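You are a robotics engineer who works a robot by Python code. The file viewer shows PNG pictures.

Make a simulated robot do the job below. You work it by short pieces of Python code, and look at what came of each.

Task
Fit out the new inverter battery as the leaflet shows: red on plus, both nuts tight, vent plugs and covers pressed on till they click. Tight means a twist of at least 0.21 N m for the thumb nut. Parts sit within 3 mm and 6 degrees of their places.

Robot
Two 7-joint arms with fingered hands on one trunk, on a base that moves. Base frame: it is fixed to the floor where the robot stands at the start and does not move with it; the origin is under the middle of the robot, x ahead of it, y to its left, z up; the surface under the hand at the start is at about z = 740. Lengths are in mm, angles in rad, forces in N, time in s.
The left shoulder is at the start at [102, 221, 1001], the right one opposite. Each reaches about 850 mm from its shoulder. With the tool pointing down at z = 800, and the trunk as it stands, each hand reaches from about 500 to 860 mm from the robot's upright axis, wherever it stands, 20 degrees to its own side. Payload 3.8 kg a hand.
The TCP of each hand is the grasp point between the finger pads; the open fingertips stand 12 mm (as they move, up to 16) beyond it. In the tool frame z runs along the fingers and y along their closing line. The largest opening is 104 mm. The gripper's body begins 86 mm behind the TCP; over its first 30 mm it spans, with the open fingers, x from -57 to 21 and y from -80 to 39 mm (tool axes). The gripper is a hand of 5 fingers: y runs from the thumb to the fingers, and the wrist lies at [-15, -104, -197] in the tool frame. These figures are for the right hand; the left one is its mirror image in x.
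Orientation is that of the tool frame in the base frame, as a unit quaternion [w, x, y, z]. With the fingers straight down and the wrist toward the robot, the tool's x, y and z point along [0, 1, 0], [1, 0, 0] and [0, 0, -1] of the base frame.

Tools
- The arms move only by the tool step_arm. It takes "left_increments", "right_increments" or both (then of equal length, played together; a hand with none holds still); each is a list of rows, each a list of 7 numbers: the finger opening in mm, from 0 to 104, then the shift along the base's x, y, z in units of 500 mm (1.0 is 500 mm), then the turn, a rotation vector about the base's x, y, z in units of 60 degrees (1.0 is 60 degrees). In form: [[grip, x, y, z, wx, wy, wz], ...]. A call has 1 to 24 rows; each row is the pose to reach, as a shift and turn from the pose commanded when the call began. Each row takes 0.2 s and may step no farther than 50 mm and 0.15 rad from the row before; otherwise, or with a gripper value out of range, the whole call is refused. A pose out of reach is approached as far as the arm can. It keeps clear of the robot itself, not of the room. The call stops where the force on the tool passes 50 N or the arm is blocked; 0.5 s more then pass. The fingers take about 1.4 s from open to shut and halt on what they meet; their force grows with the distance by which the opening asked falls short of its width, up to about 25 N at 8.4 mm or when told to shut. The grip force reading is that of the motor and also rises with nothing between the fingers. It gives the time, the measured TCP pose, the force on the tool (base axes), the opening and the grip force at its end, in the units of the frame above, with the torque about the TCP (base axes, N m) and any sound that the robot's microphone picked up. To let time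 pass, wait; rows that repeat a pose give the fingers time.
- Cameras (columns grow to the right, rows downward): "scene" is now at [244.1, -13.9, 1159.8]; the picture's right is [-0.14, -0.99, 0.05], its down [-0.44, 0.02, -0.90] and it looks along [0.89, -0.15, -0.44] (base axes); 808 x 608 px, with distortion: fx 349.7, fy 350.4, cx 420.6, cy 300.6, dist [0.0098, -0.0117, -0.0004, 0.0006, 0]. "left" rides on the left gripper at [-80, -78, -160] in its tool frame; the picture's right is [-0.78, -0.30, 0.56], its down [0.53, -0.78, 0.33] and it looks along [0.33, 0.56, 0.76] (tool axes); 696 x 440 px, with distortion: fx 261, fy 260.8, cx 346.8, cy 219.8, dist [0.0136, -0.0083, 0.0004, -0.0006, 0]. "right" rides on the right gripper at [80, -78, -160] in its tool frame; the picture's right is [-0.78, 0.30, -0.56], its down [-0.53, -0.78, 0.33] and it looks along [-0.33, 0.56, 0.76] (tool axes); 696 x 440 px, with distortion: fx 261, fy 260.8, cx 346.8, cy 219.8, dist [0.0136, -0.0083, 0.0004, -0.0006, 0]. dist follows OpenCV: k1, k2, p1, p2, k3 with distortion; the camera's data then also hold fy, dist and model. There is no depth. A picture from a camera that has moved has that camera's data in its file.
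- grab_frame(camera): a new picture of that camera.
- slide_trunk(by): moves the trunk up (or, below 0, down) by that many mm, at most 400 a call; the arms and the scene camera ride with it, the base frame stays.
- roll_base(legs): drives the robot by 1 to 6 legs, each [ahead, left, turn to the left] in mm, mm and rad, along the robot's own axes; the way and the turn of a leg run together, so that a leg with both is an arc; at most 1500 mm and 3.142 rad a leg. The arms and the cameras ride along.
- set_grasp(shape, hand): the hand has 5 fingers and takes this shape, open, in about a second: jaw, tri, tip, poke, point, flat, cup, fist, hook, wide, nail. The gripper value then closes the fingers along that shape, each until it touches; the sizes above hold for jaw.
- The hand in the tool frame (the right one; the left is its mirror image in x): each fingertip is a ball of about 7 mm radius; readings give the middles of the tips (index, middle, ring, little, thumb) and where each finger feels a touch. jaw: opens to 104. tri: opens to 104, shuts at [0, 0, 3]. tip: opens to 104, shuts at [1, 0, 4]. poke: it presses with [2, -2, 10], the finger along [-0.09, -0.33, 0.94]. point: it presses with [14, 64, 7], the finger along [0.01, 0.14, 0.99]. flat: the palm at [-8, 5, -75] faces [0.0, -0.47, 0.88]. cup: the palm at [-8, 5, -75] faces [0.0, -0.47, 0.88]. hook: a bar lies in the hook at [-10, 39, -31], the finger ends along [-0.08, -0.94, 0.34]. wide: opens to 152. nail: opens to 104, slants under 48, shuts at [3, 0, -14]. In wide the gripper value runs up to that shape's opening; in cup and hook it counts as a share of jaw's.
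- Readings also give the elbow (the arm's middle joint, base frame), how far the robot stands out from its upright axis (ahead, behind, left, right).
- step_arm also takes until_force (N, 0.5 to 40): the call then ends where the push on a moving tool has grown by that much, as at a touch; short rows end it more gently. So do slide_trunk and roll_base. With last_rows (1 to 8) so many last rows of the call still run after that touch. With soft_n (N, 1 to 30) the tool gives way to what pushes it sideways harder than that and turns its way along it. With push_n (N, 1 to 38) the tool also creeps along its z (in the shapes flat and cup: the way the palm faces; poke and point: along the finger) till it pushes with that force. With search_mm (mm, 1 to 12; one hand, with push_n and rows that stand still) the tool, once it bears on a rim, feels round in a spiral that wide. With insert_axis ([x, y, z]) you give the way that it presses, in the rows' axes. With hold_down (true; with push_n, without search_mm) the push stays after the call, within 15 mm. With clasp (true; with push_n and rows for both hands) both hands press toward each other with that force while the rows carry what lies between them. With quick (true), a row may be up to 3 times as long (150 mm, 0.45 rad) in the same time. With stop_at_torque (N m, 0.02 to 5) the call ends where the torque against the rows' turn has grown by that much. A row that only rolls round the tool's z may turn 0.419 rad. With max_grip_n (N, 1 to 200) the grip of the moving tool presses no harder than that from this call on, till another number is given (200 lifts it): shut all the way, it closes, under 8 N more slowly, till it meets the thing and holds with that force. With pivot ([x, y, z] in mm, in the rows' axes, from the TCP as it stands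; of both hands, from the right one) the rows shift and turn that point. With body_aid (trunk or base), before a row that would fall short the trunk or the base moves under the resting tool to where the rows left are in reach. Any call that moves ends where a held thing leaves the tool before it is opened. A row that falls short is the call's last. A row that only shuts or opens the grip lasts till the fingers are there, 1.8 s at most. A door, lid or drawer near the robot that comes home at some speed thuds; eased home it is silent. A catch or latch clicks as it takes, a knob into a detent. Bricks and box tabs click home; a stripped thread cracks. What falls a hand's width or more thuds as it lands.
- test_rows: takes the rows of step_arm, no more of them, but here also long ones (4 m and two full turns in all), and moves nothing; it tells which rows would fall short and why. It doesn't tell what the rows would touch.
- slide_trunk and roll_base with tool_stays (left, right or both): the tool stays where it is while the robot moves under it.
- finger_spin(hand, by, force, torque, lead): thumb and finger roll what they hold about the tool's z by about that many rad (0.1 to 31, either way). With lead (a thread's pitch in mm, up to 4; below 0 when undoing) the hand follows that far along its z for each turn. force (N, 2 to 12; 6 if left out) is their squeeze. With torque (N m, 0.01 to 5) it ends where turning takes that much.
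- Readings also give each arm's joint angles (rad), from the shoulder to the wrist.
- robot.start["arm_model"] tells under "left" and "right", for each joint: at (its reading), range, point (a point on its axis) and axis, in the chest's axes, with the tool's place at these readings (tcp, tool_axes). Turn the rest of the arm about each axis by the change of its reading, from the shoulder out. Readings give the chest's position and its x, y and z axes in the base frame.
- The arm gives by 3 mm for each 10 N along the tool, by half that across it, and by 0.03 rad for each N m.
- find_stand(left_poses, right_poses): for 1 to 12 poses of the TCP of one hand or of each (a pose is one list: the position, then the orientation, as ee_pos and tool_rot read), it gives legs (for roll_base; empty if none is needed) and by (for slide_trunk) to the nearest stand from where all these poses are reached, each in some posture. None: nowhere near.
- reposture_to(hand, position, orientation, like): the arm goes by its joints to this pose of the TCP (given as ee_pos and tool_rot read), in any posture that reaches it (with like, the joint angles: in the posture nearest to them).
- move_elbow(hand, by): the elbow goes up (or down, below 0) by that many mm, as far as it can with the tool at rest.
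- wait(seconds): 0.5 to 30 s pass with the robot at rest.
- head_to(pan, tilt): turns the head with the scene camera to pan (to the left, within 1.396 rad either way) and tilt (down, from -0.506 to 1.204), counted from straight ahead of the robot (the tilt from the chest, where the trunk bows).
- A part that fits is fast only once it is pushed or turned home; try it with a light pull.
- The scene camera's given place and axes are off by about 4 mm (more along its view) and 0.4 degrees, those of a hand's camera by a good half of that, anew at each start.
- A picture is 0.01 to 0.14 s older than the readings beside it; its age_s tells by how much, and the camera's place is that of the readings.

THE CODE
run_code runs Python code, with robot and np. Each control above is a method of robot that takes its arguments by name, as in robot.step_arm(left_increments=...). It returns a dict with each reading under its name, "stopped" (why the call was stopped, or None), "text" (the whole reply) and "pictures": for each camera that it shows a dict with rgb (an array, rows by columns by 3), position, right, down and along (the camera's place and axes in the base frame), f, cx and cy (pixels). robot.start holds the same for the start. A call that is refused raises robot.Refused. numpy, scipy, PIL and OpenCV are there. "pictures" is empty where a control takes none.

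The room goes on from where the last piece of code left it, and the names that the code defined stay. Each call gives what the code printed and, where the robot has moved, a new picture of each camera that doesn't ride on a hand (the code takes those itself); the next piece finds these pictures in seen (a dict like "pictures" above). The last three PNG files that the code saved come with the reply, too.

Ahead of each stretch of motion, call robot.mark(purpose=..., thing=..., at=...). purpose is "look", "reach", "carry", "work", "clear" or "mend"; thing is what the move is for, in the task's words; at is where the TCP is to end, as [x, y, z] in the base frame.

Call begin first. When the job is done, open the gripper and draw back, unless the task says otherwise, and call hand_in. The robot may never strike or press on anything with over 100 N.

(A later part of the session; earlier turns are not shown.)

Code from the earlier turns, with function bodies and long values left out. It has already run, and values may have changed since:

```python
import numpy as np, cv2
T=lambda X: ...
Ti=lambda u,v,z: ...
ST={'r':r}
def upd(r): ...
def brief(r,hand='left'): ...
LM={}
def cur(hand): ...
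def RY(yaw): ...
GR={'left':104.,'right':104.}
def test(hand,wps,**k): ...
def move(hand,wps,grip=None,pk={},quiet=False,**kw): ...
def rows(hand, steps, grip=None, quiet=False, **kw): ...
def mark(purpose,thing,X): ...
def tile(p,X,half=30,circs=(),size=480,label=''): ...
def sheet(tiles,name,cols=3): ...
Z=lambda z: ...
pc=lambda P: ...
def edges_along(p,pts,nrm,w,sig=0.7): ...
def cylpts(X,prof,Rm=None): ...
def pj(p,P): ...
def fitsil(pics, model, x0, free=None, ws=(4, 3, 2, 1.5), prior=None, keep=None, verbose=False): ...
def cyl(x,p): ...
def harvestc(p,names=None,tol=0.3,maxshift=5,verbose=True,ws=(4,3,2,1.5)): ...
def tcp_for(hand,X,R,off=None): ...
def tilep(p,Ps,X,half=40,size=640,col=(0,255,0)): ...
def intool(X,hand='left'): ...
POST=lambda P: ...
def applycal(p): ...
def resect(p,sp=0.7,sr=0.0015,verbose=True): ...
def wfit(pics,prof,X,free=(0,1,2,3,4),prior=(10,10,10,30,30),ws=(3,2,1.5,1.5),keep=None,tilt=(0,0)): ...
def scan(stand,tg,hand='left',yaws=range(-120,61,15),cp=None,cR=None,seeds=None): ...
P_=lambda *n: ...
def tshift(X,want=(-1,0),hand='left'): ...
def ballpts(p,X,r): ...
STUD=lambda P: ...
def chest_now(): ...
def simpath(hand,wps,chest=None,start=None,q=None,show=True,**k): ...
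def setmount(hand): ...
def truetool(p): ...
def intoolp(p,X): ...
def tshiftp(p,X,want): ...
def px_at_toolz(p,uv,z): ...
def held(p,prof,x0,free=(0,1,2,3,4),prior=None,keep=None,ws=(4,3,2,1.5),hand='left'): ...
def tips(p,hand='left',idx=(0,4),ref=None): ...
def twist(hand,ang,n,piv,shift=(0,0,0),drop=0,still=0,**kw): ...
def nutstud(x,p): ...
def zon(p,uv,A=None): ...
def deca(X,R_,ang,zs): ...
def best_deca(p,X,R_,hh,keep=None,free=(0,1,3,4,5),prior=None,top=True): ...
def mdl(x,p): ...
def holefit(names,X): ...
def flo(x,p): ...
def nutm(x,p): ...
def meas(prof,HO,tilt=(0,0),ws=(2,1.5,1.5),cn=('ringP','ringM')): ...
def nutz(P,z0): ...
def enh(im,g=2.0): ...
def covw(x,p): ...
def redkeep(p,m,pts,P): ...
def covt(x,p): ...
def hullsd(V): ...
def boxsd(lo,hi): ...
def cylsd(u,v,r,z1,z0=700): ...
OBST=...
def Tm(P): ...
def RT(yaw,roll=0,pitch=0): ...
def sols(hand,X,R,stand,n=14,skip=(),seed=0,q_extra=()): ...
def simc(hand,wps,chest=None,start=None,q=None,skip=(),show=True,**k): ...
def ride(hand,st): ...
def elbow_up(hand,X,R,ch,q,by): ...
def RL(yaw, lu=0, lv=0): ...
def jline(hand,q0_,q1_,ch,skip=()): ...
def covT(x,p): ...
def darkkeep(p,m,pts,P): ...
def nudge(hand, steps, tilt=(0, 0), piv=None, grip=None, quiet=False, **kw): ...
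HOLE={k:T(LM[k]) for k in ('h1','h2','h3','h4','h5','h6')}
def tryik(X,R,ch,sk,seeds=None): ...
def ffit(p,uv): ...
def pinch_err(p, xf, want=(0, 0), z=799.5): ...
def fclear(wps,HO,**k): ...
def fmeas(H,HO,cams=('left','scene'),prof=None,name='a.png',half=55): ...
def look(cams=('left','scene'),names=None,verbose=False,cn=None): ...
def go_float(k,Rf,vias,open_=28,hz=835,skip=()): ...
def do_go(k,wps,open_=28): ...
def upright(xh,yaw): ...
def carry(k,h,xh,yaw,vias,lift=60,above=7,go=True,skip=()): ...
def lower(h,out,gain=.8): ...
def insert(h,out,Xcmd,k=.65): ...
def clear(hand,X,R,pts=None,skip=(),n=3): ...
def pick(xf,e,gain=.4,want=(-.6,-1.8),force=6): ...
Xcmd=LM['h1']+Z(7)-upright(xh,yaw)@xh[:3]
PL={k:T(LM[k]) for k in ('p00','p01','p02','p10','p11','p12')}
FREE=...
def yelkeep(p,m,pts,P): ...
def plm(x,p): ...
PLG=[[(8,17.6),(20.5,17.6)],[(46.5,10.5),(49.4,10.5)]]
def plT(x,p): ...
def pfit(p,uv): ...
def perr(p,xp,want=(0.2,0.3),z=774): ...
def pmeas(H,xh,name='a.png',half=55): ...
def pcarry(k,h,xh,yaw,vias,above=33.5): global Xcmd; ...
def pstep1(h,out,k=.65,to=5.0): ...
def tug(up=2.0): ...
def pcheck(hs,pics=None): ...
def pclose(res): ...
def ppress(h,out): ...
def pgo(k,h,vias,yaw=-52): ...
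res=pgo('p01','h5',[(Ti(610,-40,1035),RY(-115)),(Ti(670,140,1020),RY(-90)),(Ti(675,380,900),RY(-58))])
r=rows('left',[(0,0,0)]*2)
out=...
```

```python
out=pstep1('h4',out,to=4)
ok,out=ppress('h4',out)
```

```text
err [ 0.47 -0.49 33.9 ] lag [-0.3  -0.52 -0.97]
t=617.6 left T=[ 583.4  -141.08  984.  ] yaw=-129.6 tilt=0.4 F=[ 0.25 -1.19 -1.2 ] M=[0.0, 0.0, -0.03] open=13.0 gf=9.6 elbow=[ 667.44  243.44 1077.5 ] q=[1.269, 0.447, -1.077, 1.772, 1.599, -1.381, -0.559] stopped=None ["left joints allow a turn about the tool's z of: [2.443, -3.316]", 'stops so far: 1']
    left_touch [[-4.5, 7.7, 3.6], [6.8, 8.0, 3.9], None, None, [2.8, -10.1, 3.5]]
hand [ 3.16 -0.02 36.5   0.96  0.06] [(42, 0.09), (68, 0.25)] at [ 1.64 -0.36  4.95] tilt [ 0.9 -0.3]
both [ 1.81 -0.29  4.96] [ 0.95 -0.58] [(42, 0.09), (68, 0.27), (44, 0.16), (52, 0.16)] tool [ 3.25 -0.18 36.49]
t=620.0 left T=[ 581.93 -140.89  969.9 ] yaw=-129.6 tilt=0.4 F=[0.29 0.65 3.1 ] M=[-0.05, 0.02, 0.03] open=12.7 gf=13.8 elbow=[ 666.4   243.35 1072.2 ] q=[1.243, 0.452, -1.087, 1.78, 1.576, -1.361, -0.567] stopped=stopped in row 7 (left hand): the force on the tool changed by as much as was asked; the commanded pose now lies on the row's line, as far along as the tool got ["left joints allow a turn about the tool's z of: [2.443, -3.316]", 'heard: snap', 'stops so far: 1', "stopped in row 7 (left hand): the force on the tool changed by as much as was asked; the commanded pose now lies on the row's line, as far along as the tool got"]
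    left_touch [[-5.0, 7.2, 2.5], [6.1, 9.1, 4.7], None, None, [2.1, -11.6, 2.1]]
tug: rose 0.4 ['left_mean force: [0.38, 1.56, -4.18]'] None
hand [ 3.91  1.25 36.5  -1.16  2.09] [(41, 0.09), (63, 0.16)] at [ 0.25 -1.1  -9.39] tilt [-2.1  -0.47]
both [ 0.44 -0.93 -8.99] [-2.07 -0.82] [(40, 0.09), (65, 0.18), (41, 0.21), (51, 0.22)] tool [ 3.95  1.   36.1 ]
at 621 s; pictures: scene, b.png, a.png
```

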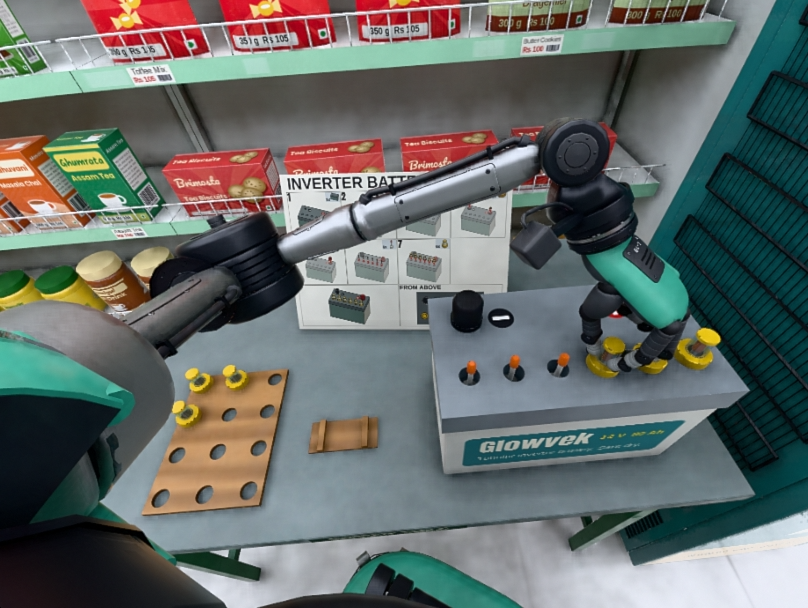

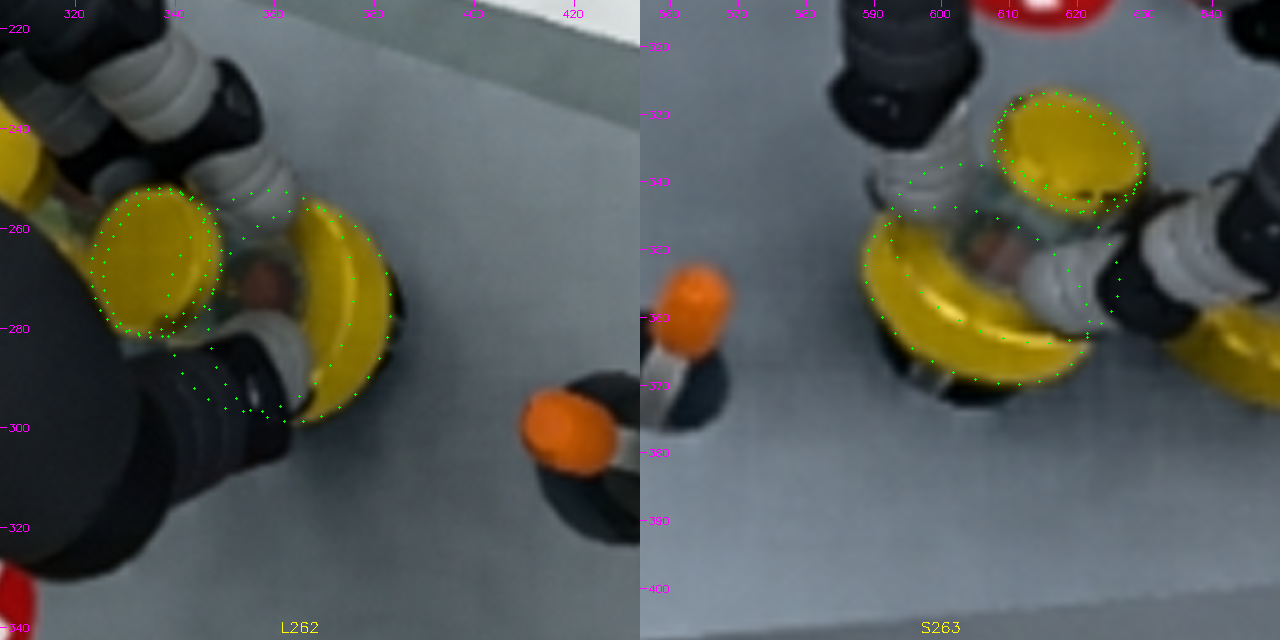

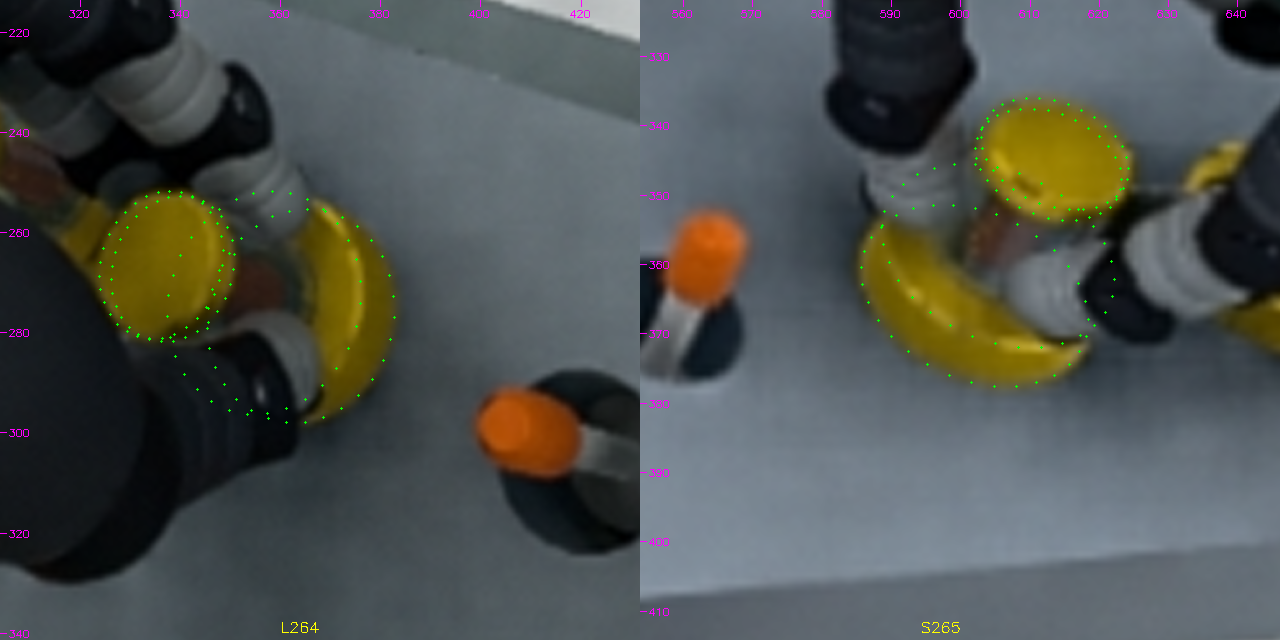

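```python
def grows(steps,**kw):
    # steps: (du,dv,dz,grip)
    rw=[[float(s[3])]+list(map(float,Ti(*s[:3])/500))+[0,0,0] for s in steps]; GR['left']=steps[-1][3]
    return upd(robot.step_arm(left_increments=rw,**kw))
def pgo(k,h,vias,yaw=-52):
    OBST['i'+h[1]]=cylsd(*HOLE[h][:2],12,987)
    Sp,=look(('scene',)); xs,q=pfit(Sp,PL[k]); print('scene',xs-PL[k][:2],q)
    if q[1][0]>15 and np.linalg.norm(xs-PL[k][:2])>2.5: print('plug moved?'); return None
    X0,R=cur('left'); Rf=RY(yaw); Xg=Ti(*PL[k][:2],777.6)
    wps=[(X0+Z(55),None)]+vias+[(Xg+Z(75),Rf),(Xg,Rf)]
    q,_=simc('left',wps,skip=(k,'i'+h[1]),rnd=20); t=test('left',wps,rnd=20)
    if 'every row' not in t['text']: return None
    mark('clear','vent plug',wps[0][0]); grows([(0,0,-1,0),(0,0,-1,36)]); print('open',ST['r']['left_opening'],ST['r'].get('left_touch'))
    mark('reach','vent plug',Xg); r=move('left',wps,grip=40,pk=dict(rnd=20))
    Lp,Sp=look(); xp,q=pfit(Lp,PL[k]); e=perr(Lp,xp,want=(1.2,.2)); lag=T((truetool(Lp)[0]+cur('left')[0])/2-Xg); print(xp,q,'err',e,'lag',lag)
    sheet([tilep(p,plT(xp,p),Ti(*xp,770),55) for p in (Lp,Sp)],'b.png')
    if r['stopped'] or np.hypot(e[0],e[1])>3.5: print('CHECK'); return None
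    return xp,e
def pclose(res):
    xp,e=res; c=(e[0]*.8,e[1]*.8,0)
    r=grows([(*c,36),(*c,0),(*c,0),(*c,0)],max_grip_n=14); brief(r)
    Lp,Sp=look(); Xt,Rt=truetool(Lp); b=Rt.T@(Ti(*xp,740)-Xt); b[2]=(b[2]+cur('left')[0][2]-740)/2-1
    xh,q,Ps=held(Lp,PLG,np.r_[b,0,0],free=(0,1,3,4),prior=[10,10,1,3,3],keep=yelkeep); print('held',xh,q)
    sheet([tilep(p,Ps,Ti(*xp,770),55) for p in (Lp,Sp)],'a.png'); return xh
res=pgo('p11','h4',[(Ti(615,-10,1035),RY(-118)),(Ti(690,150,1010),RY(-90)),(Ti(728,380,900),RY(-58))])
if res: xh=pclose(res)
```

```text
scene [-0.11  0.25] [(39, 0.27), (31, 0.15)]
   n=19 err 0.1 q4max 2.29 [(11, 'i5', 'tip', 0), (22, 'p12', 'thumb', 18), (23, 'i3', 'tip', 0), (26, 'table', 'tip', 18)] q [ 1.17  1.97 -1.87  1.89  2.52 -0.35 -1.39] elbow [ 455.  559. 1210.]
test 19 every row is in reach
left fingertips at the last pose, as now bent (base frame): [[817.0, 101.0, 775.0], [836.0, 102.0, 775.0], [846.0, 123.0, 845.0], [857.0, 128.0, 849.0], [819.0, 126.0, 777.0]]
open 35.6 None
t=627.3 left T=[727.88 405.35 778.5 ] yaw=-52.0 tilt=0.2 F=[ 0.22 -0.02  0.1 ] M=[0.01, -0.01, 0.03] open=39.2 gf=0.2 elbow=[ 450.37  558.35 1209.6 ] q=[1.234, 1.979, -1.913, 1.888, 2.459, -0.365, -1.337] stopped=None ["left joints allow a turn about the tool's z of: [2.793, -0.873]", 'stops so far: 1']
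[728.3  403.09] [(37, 0.4), (61, 0.17)] err [-1.44 -1.94 -0.87] lag [-0.6   1.49  0.89]
t=629.5 left T=[726.82 403.65 777.8 ] yaw=-52.0 tilt=0.2 F=[ 0.18 -0.47  0.7 ] M=[0.04, 0.0, 0.0] open=16.4 gf=10.5 elbow=[ 450.37  558.35 1209.6 ] q=[1.23, 1.979, -1.913, 1.895, 2.456, -0.36, -1.332] stopped=None ["left joints allow a turn about the tool's z of: [2.793, -0.873]", 'stops so far: 1']
    left_touch [[-5.5, 8.0, 4.6], [6.4, 8.3, 3.2], None, None, [0.0, -10.8, 2.4]]
held [ 0.32  0.17 36.98 -1.08  0.14] [(21, 0.21), (73, 0.16)]
at 629 s; pictures: scene, b.png, a.png
```

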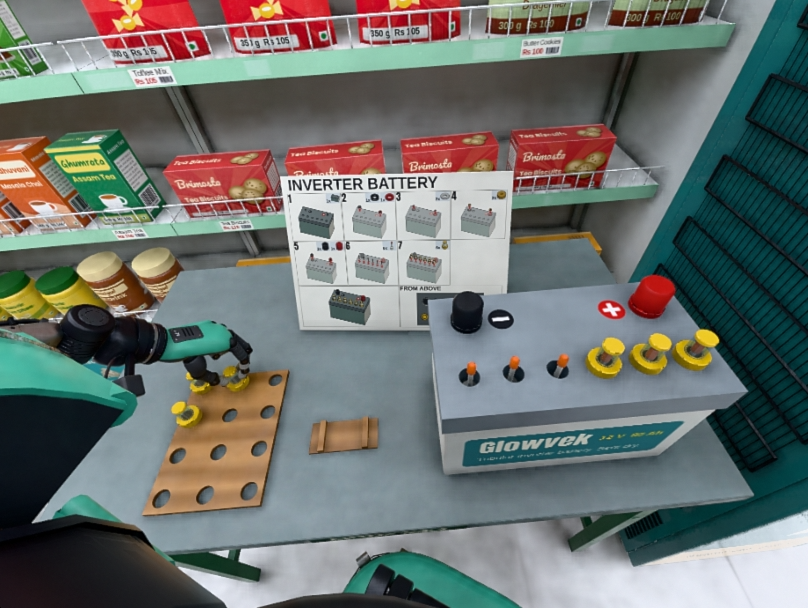

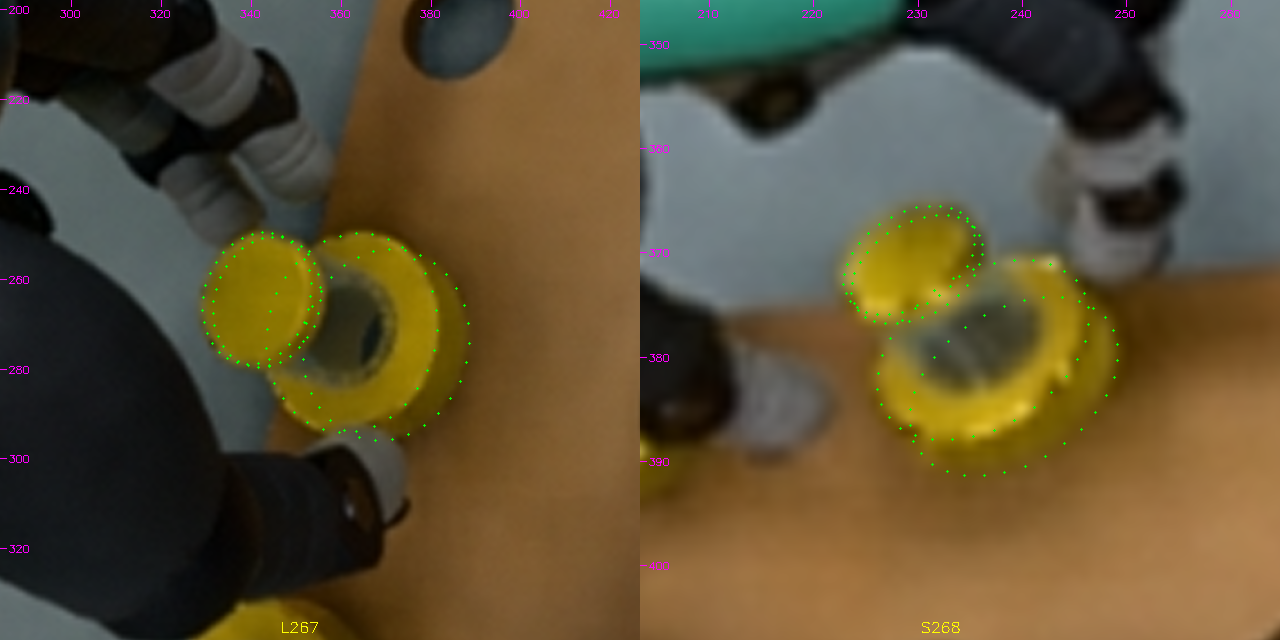

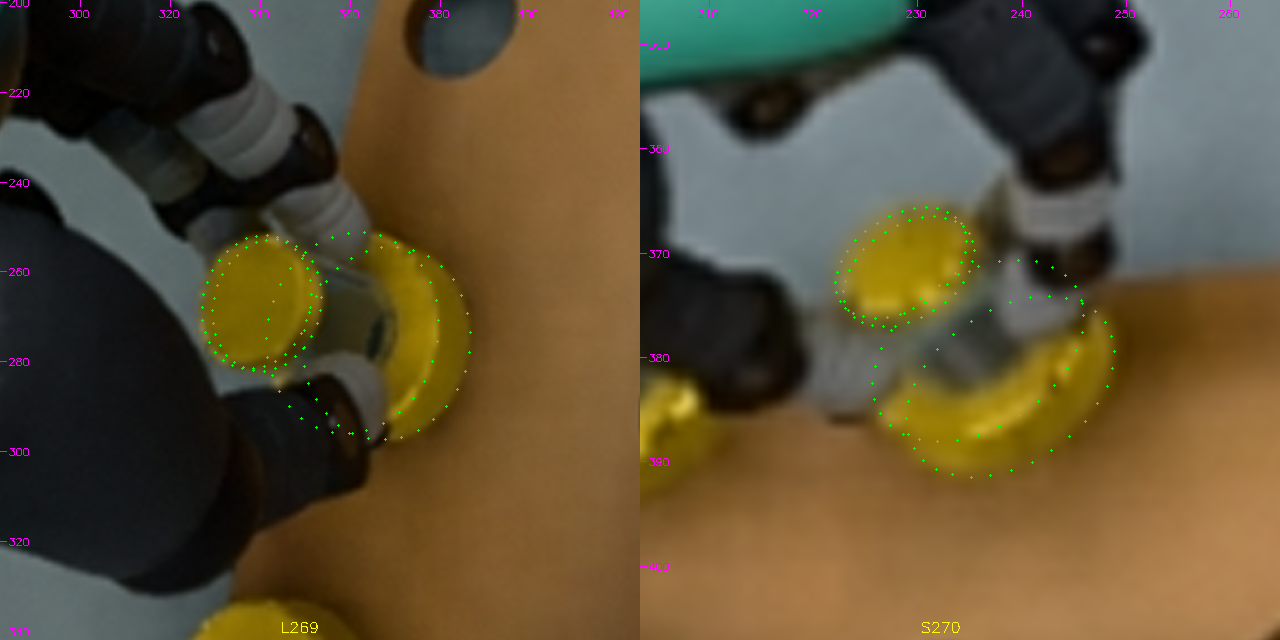

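```python
xh=np.array([1.8,0.2,37,0,0])
out=pcarry('p11','h3',xh,-130,[(Ti(715,260,950),RY(-75)),(Ti(660,105,1045),RY(-105)),(Ti(598,-5,1045),RY(-125))])
```

```text
n=17 err 0.1 q4max 2.29 [(22, 'i4', 'tip', 16), (26, 'p12', 'tip', 0), (36, 'p02', 'thumb', 0), (41, 'i2', 'tip', 16)] q [ 1.24  0.59 -0.98  1.94  1.67 -1.45 -0.53] elbow [ 669.  284. 1082.]
   held part [(9, 'i3', 16), (22, 'table', 0), (29, 'i4', 16), (34, 'i2', 14), (35, 'batt', 16)]
test 18 every row is in reach
left fingertips at the last pose, as now bent (base frame): [[496.0, -293.0, 967.0], [504.0, -309.0, 967.0], [529.0, -314.0, 1029.0], [535.0, -324.0, 1035.0], [524.0, -288.0, 968.0]]
t=633.3 left T=[ 582.84  -92.06 1015.2 ] yaw=-130.0 tilt=0.2 F=[ 0.32  0.55 -0.4 ] M=[0.01, 0.01, 0.0] open=12.9 gf=9.8 elbow=[ 669.81  282.11 1080.1 ] q=[1.253, 0.578, -0.984, 1.929, 1.67, -1.442, -0.522] stopped=None ["left joints allow a turn about the tool's z of: [2.618, -3.84]", 'stops so far: 1']
    left_touch [[-4.7, 7.0, 4.1], [5.2, 7.6, 3.9], None, None, [-1.1, -9.9, 3.8]]
hand [ 0.93 -0.31 37.    0.12  0.89] [(45, 0.12), (65, 0.14)] at [-1.02 -2.53 34.01] tilt [-0.39 -0.51]
both [-0.89 -2.91 33.28] [-0.24 -0.68] [(46, 0.13), (63, 0.17), (45, 0.17), (54, 0.22)] tool [ 1.28 -0.1  37.73]
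at 633 s; pictures: scene, a.png
```

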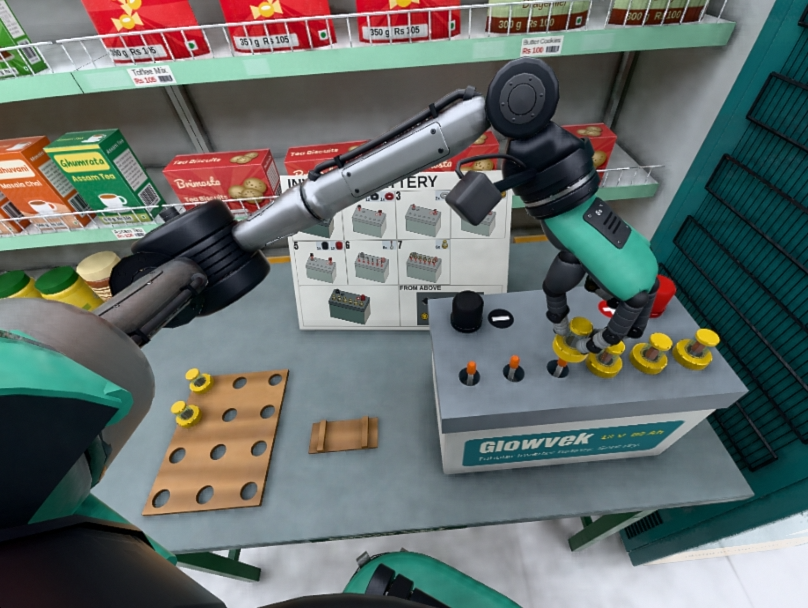

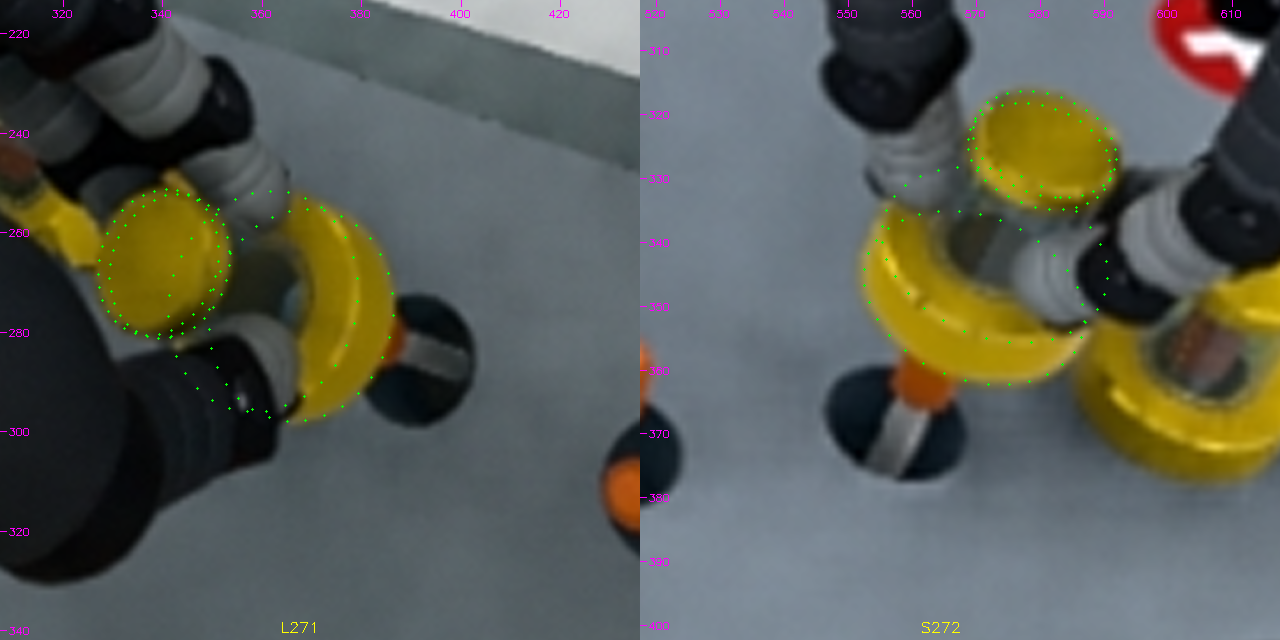

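```python
def pstep1(h,out,k=.65,to=4.0,bias=(0.8,0,0)):
    xh,e,xw,Lp,Sp=out; H=LM[h]; em=(e+2*(xw[:3]-T(H)))/3; lag=T((truetool(Lp)[0]+cur('left')[0])/2-Xcmd); print('err',em,'lag',lag)
    em=em-k*lag+bias; dz=em[2]-to; tl=xw[3:5]-[-1,-.7]; tl=-tl*(np.hypot(*tl)>1.5)*.8
    r=nudge('left',[(-em[0],-em[1],-2),(-em[0],-em[1],-dz*.4),(-em[0],-em[1],-dz*.8),(-em[0],-em[1],-dz)],tilt=tl,piv=Ti(*xw[:3]))
    if h in FREE: FREE.remove(h)
    return pmeas(H,xh,name='b.png')
def ppress(h,out):
    H=LM[h]; xh,e,xw,Lp,Sp=out; em=(e+2*(xw[:3]-T(H)))/3
    if np.hypot(em[0],em[1])>2.0: print('NOT PRESSED',em); return False,out
    D=em[2]+8.5; mark('work','vent plug',cur('left')[0]-Z(D))
    r=rows('left',[(-em[0]*.7,-em[1]*.7,-z) for z in (1.5,D*.4,D*.65,D*.85,D,D+2,D+4)],until_force=6)
    snap='snap' in r['text'] or 'click' in r['text']
    if snap: tug(2.5 if r['stopped'] else 3.2)
    out=pmeas(H,xh); return snap,out
out=pstep1('h3',out)
ok,out=ppress('h3',out)
```

```text
err [-0.93 -2.78 33.52] lag [-0.48 -3.42  0.54]
t=634.6 left T=[582.41 -91.8  984.7 ] yaw=-130.1 tilt=0.3 F=[-0.63  0.51 -0.7 ] M=[0.05, 0.02, 0.01] open=14.1 gf=9.9 elbow=[ 664.86  291.56 1068.4 ] q=[1.196, 0.599, -1.009, 1.943, 1.627, -1.4, -0.557] stopped=None ["left joints allow a turn about the tool's z of: [2.618, -3.84]", 'stops so far: 1']
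    left_touch [[-5.0, 6.8, 3.2], [6.4, 7.8, 4.0], None, None, [0.8, -11.1, 3.2]]
hand [ 0.63 -0.52 37.   -0.25  0.02] [(47, 0.12), (68, 0.29)] at [-1.27 -0.85  4.89] tilt [-0.43  0.43]
both [-1.1  -1.09  4.08] [0.38 0.17] [(47, 0.11), (67, 0.35), (46, 0.15), (51, 0.18)] tool [ 0.92 -0.45 37.81]
t=636.7 left T=[583.75 -89.99 972.4 ] yaw=-130.0 tilt=0.4 F=[-0.52  0.23  2.2 ] M=[-0.06, 0.02, -0.02] open=13.6 gf=13.9 elbow=[ 663.88  295.47 1063.3 ] q=[1.168, 0.607, -1.019, 1.944, 1.607, -1.381, -0.576] stopped=stopped in row 7 (left hand): the force on the tool changed by as much as was asked; the commanded pose now lies on the row's line, as far along as the tool got ["left joints allow a turn about the tool's z of: [2.618, -3.142]", 'heard: snap', 'stops so far: 1', "stopped in row 7 (left hand): the force on the tool changed by as much as was asked; the commanded pose now lies on the row's line, as far along as the tool got"]
    left_touch [[-4.7, 7.4, 3.1], [4.6, 7.6, 6.7], None, None, [-1.5, -11.1, 1.8]]
tug: rose 0.1 ['left_mean force: [-0.75, -0.59, -2.49]'] None
hand [ 1.81  0.34 37.   -1.33  1.86] [(45, 0.12), (64, 0.19)] at [ 0.1  -0.37 -8.08] tilt [-2.33 -0.36]
both [ 0.54 -0.96 -9.33] [-1.91 -0.95] [(45, 0.15), (66, 0.29), (43, 0.13), (50, 0.17)] tool [ 2.53  0.51 38.25]
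at 638 s; pictures: scene, b.png, a.png
```

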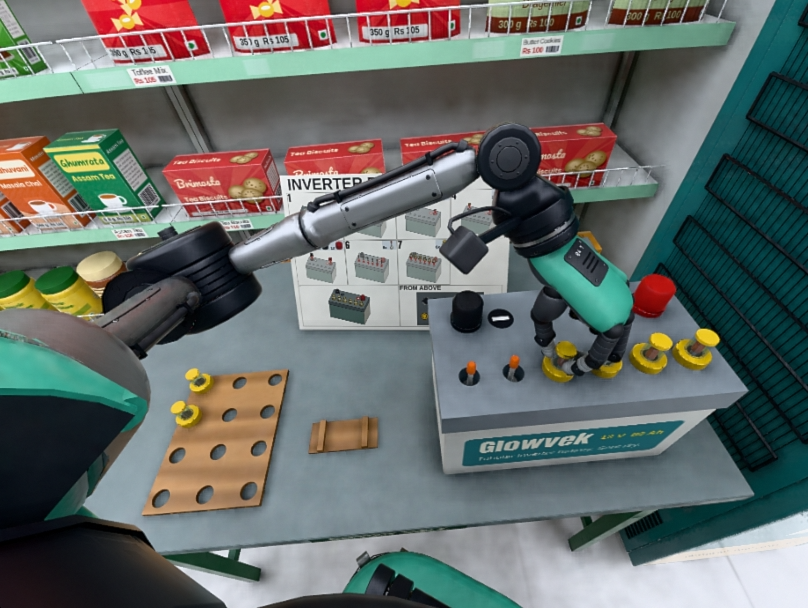

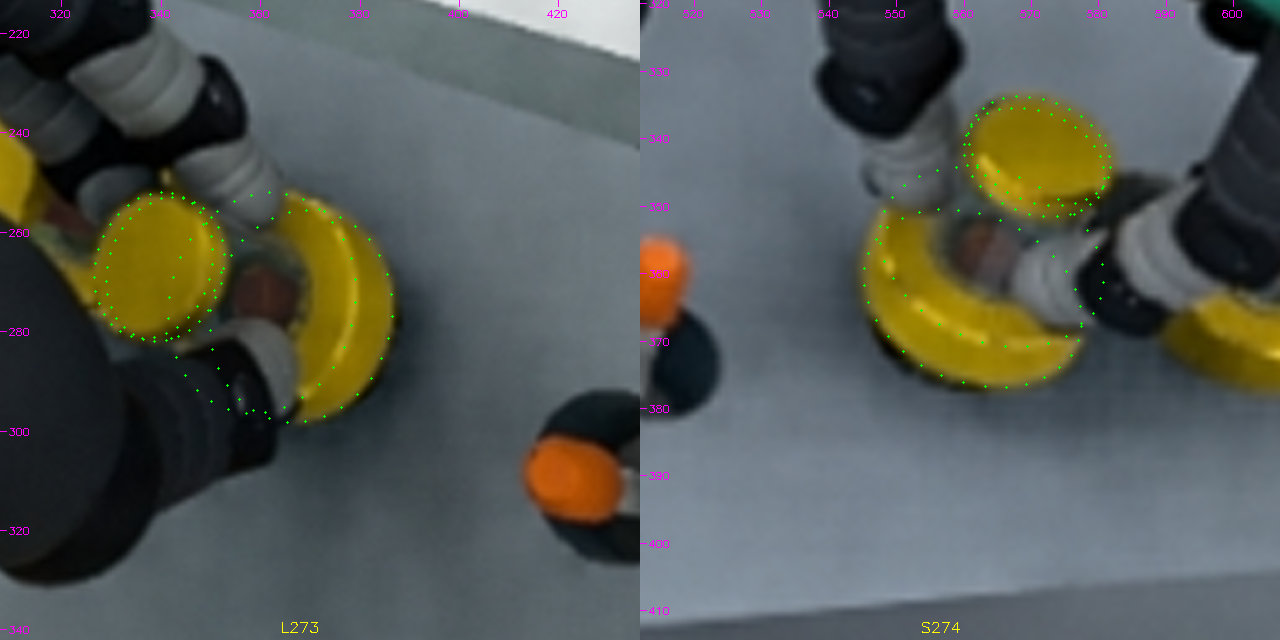

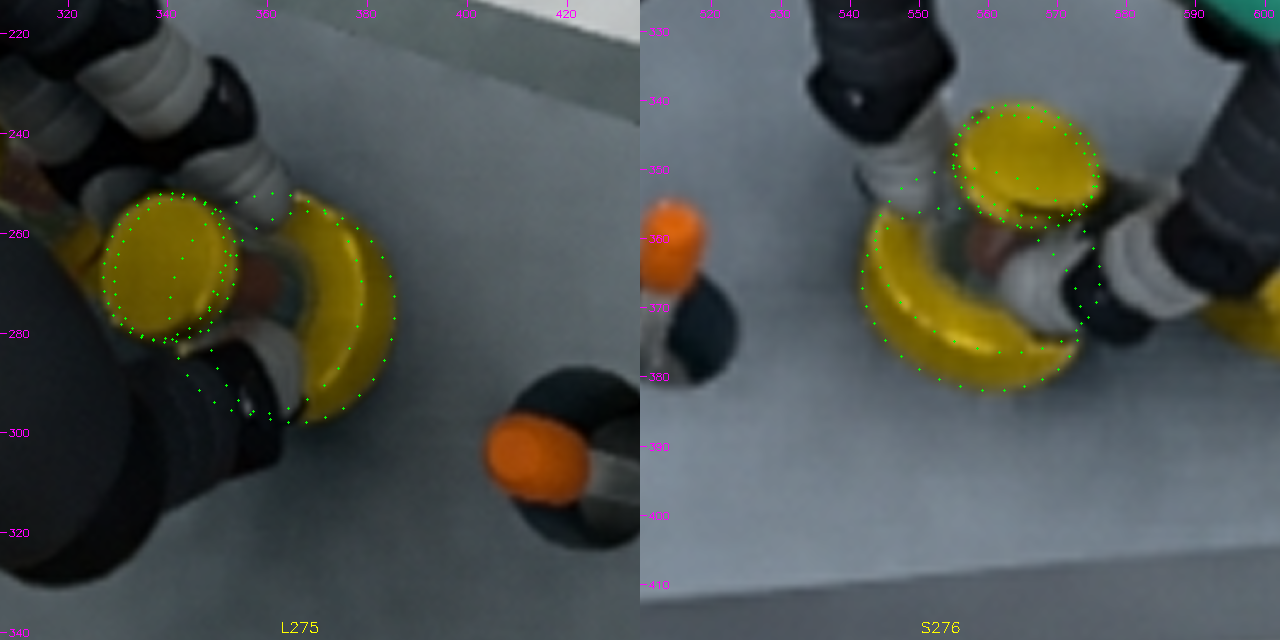

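```python
res=pgo('p02','h3',[(Ti(625,30,1035),RY(-118)),(Ti(680,180,1005),RY(-88)),(Ti(675,440,900),RY(-52))],yaw=-46)
if res: xh=pclose(res)
```

```text
scene [-0.01  0.52] [(47, 0.08), (34, 0.18)]
   n=19 err 0.1 q4max 2.36 [(10, 'i4', 'tip', 0), (14, 'p12', 'fing', 18), (25, 'i2', 'tip', 0), (26, 'table', 'tip', 18)] q [ 1.36  2.23 -2.09  1.92  2.52 -0.43 -1.51] elbow [ 375.  565. 1210.]
test 19 every row is in reach
left fingertips at the last pose, as now bent (base frame): [[786.0, 181.0, 776.0], [803.0, 186.0, 776.0], [812.0, 207.0, 845.0], [823.0, 213.0, 850.0], [784.0, 209.0, 777.0]]
open 36.9 None
t=643.6 left T=[666.52 469.51 775.6 ] yaw=-46.1 tilt=0.2 F=[-0.44  0.58 -0.2 ] M=[0.01, 0.0, 0.02] open=40.3 gf=0.0 elbow=[ 372.12  564.58 1200.8 ] q=[1.41, 2.239, -2.112, 1.92, 2.44, -0.442, -1.454] stopped=None ["left joints allow a turn about the tool's z of: [2.793, -1.047]", 'stops so far: 1']
[666.43 467.93] [(40, 0.28), (34, 0.31)] err [-0.76 -1.97  0.75] lag [-0.83  0.82 -1.38]
t=646.1 left T=[666.74 467.01 775.9 ] yaw=-46.1 tilt=0.2 F=[-0.09 -0.04 -0.3 ] M=[0.0, -0.01, 0.0] open=14.3 gf=10.3 elbow=[ 369.09  564.37 1206.3 ] q=[1.401, 2.239, -2.107, 1.93, 2.436, -0.435, -1.447] stopped=None ["left joints allow a turn about the tool's z of: [2.793, -1.047]", 'stops so far: 1']
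    left_touch [[-5.0, 8.1, 4.2], [6.0, 9.4, 2.8], None, None, [1.7, -9.0, 2.4]]
held [ 3.08  2.33 35.5  -1.77  1.8 ] [(11, 0.19), (62, 0.19)]
at 646 s; pictures: scene, b.png, a.png
```

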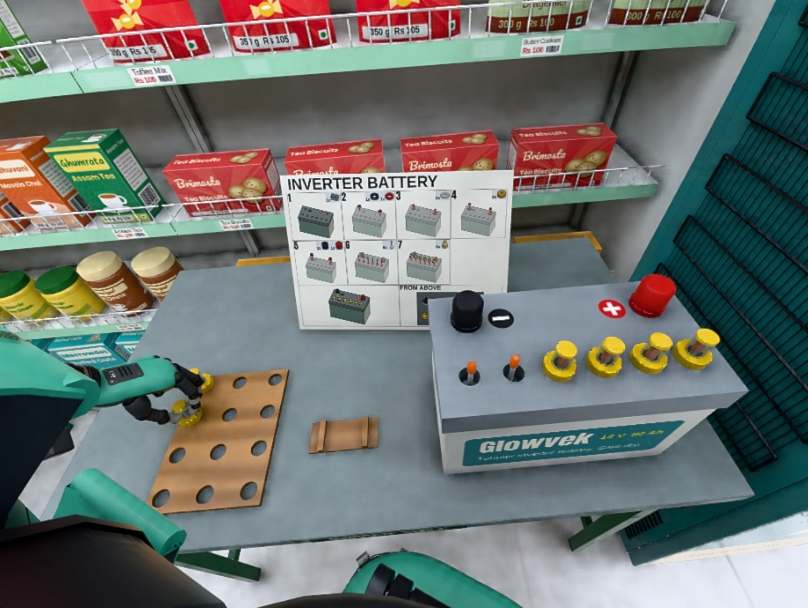

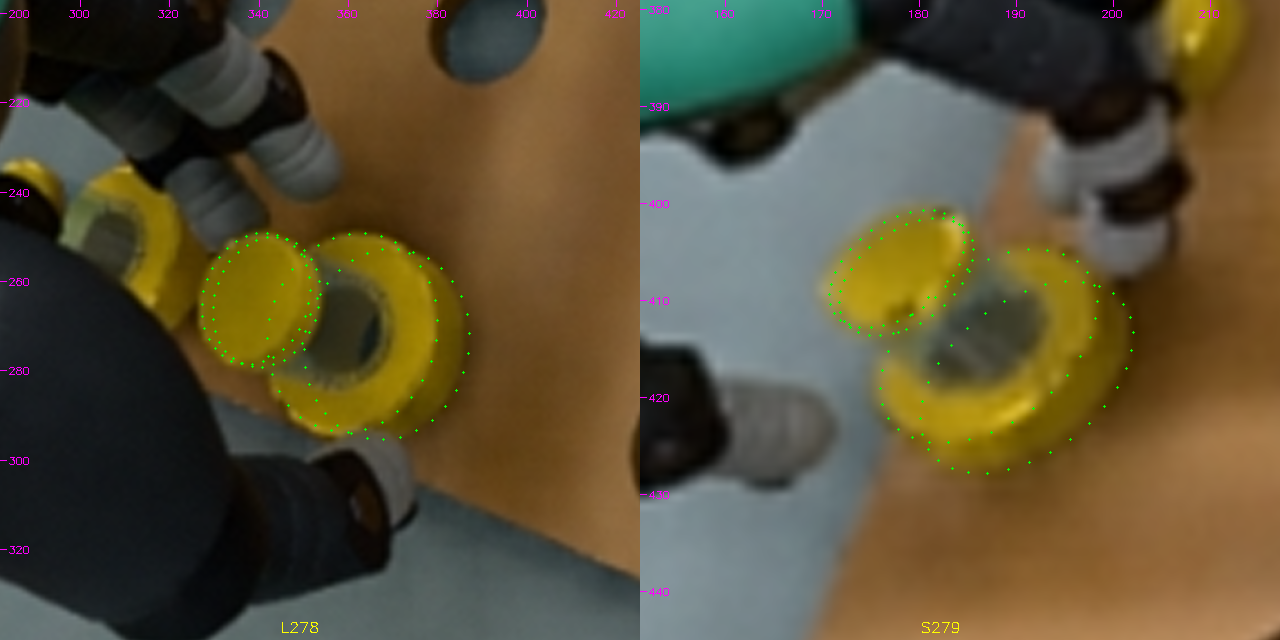

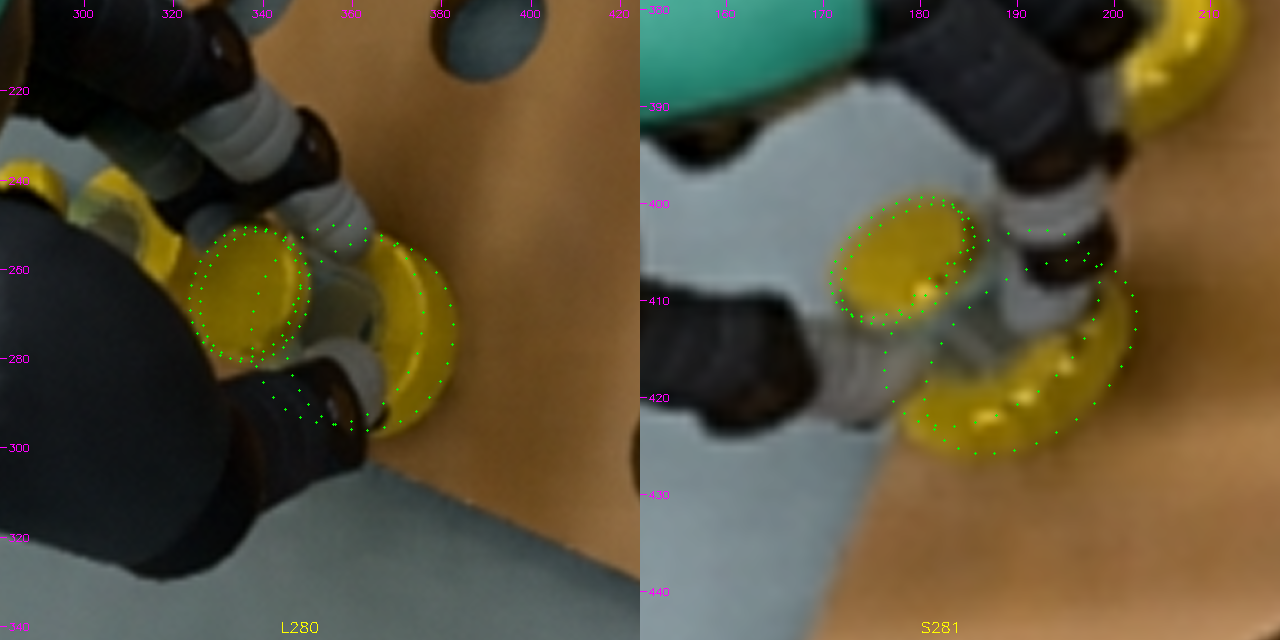

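```python
xh=np.array([2.4,0.9,35.8,0,0])
out=pcarry('p02','h2',xh,-130,[(Ti(688,290,945),RY(-75)),(Ti(660,125,1042),RY(-108)),(Ti(598,25,1045),RY(-127))])
```

```text
n=17 err 0.1 q4max 2.33 [(18, 'p12', 'tip', 0), (21, 'i3', 'tip', 16), (40, 'i1', 'tip', 16), (43, 'table', 'tip', 0)] q [ 1.18  0.76 -0.9   2.09  1.74 -1.45 -0.54] elbow [ 663.  336. 1079.]
   held part [(9, 'i2', 16), (21, 'table', 0), (29, 'i3', 16), (35, 'batt', 16), (35, 'p12', 0)]
test 18 every row is in reach
left fingertips at the last pose, as now bent (base frame): [[515.0, -243.0, 966.0], [521.0, -260.0, 967.0], [548.0, -264.0, 1033.0], [554.0, -273.0, 1038.0], [543.0, -238.0, 968.0]]
t=650.0 left T=[ 583.47  -37.01 1016.8 ] yaw=-129.7 tilt=0.4 F=[-0.41 -0.59 -0.1 ] M=[0.01, -0.01, -0.01] open=13.0 gf=10.0 elbow=[ 664.37  339.   1083.3 ] q=[1.201, 0.764, -0.927, 2.086, 1.749, -1.433, -0.541] stopped=None ["left joints allow a turn about the tool's z of: [2.618, -3.84]", 'stops so far: 1']
    left_touch [[-4.0, 7.4, 2.4], [7.0, 10.0, 3.0], None, None, [2.1, -9.1, 3.0]]
hand [ 2.91  0.79 35.8  -0.03  0.18] [(42, 0.1), (65, 0.16)] at [ 0.47 -2.27 36.76] tilt [-0.24  0.21]
both [ 0.6  -2.43 36.39] [-0.05  0.03] [(42, 0.11), (64, 0.18), (44, 0.11), (53, 0.15)] tool [ 3.11  0.82 36.17]
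at 650 s; pictures: scene, a.png
```

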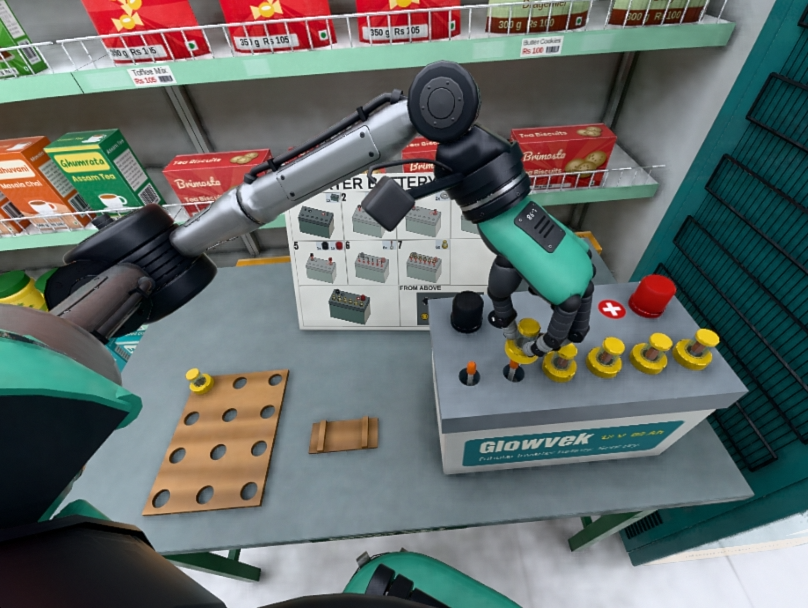

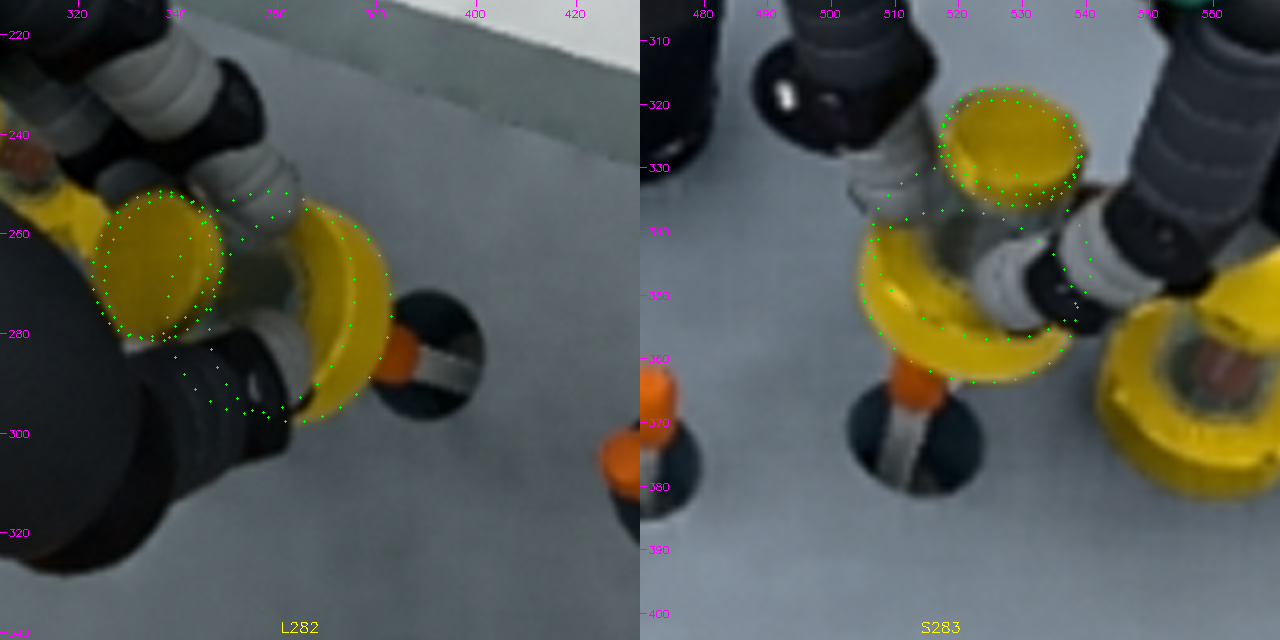

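```python
print(clear('left',Xcmd-Z(42),cur('left')[1],skip=('batt','i2')))
out=pstep1('h2',out,k=.5,bias=(0.2,0,0))
ok,out=ppress('h2',out)
```

```text
[(6, 'i3', 'fing'), (20, 'i1', 'tip'), (30, 'minus', 'thumb')]
err [ 0.56 -2.38 36.51] lag [ 0.15 -1.56  3.32]
t=651.4 left T=[582.25 -36.62 984.5 ] yaw=-130.1 tilt=0.4 F=[-0.67 -0.48  0.  ] M=[0.02, 0.03, 0.02] open=12.2 gf=10.1 elbow=[ 657.69  344.88 1073.6 ] q=[1.134, 0.785, -0.955, 2.101, 1.698, -1.388, -0.586] stopped=None ["left joints allow a turn about the tool's z of: [2.793, -3.142]", 'stops so far: 1']
    left_touch [[-4.0, 8.2, 4.7], [7.9, 9.2, 4.1], None, None, [2.7, -9.2, 4.1]]
hand [ 3.29  0.47 35.8   0.51  0.94] [(45, 0.09), (73, 0.2)] at [-0.23 -0.54  4.93] tilt [-0.34 -0.84]
both [-0.08 -0.67  4.44] [ 0.07 -1.03] [(45, 0.07), (72, 0.28), (37, 0.1), (51, 0.31)] tool [ 3.49  0.47 36.29]
t=653.3 left T=[582.46 -36.33 970.  ] yaw=-130.1 tilt=0.5 F=[0.07 1.21 5.3 ] M=[0.0, -0.02, 0.03] open=13.7 gf=13.5 elbow=[ 653.52  348.73 1067.  ] q=[1.103, 0.794, -0.969, 2.101, 1.674, -1.365, -0.607] stopped=None ["left joints allow a turn about the tool's z of: [2.793, -3.84]", 'heard: snap', 'stops so far: 1']
    left_touch [[-4.2, 7.2, 2.8], [8.0, 8.3, 2.7], None, None, [2.7, -10.5, 2.6]]
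tug: rose -0.6 ['left_mean force: [0.12, 0.5, 0.16]'] None
hand [ 4.41  1.15 35.8  -1.06  1.87] [(42, 0.08), (64, 0.21)] at [ 0.39 -0.8  -9.16] tilt [-2.13 -0.54]
both [ 0.61 -0.87 -9.45] [-1.86 -0.84] [(43, 0.11), (65, 0.18), (39, 0.13), (50, 0.2)] tool [ 4.63  1.06 36.09]
at 654 s; pictures: scene, b.png, a.png
```

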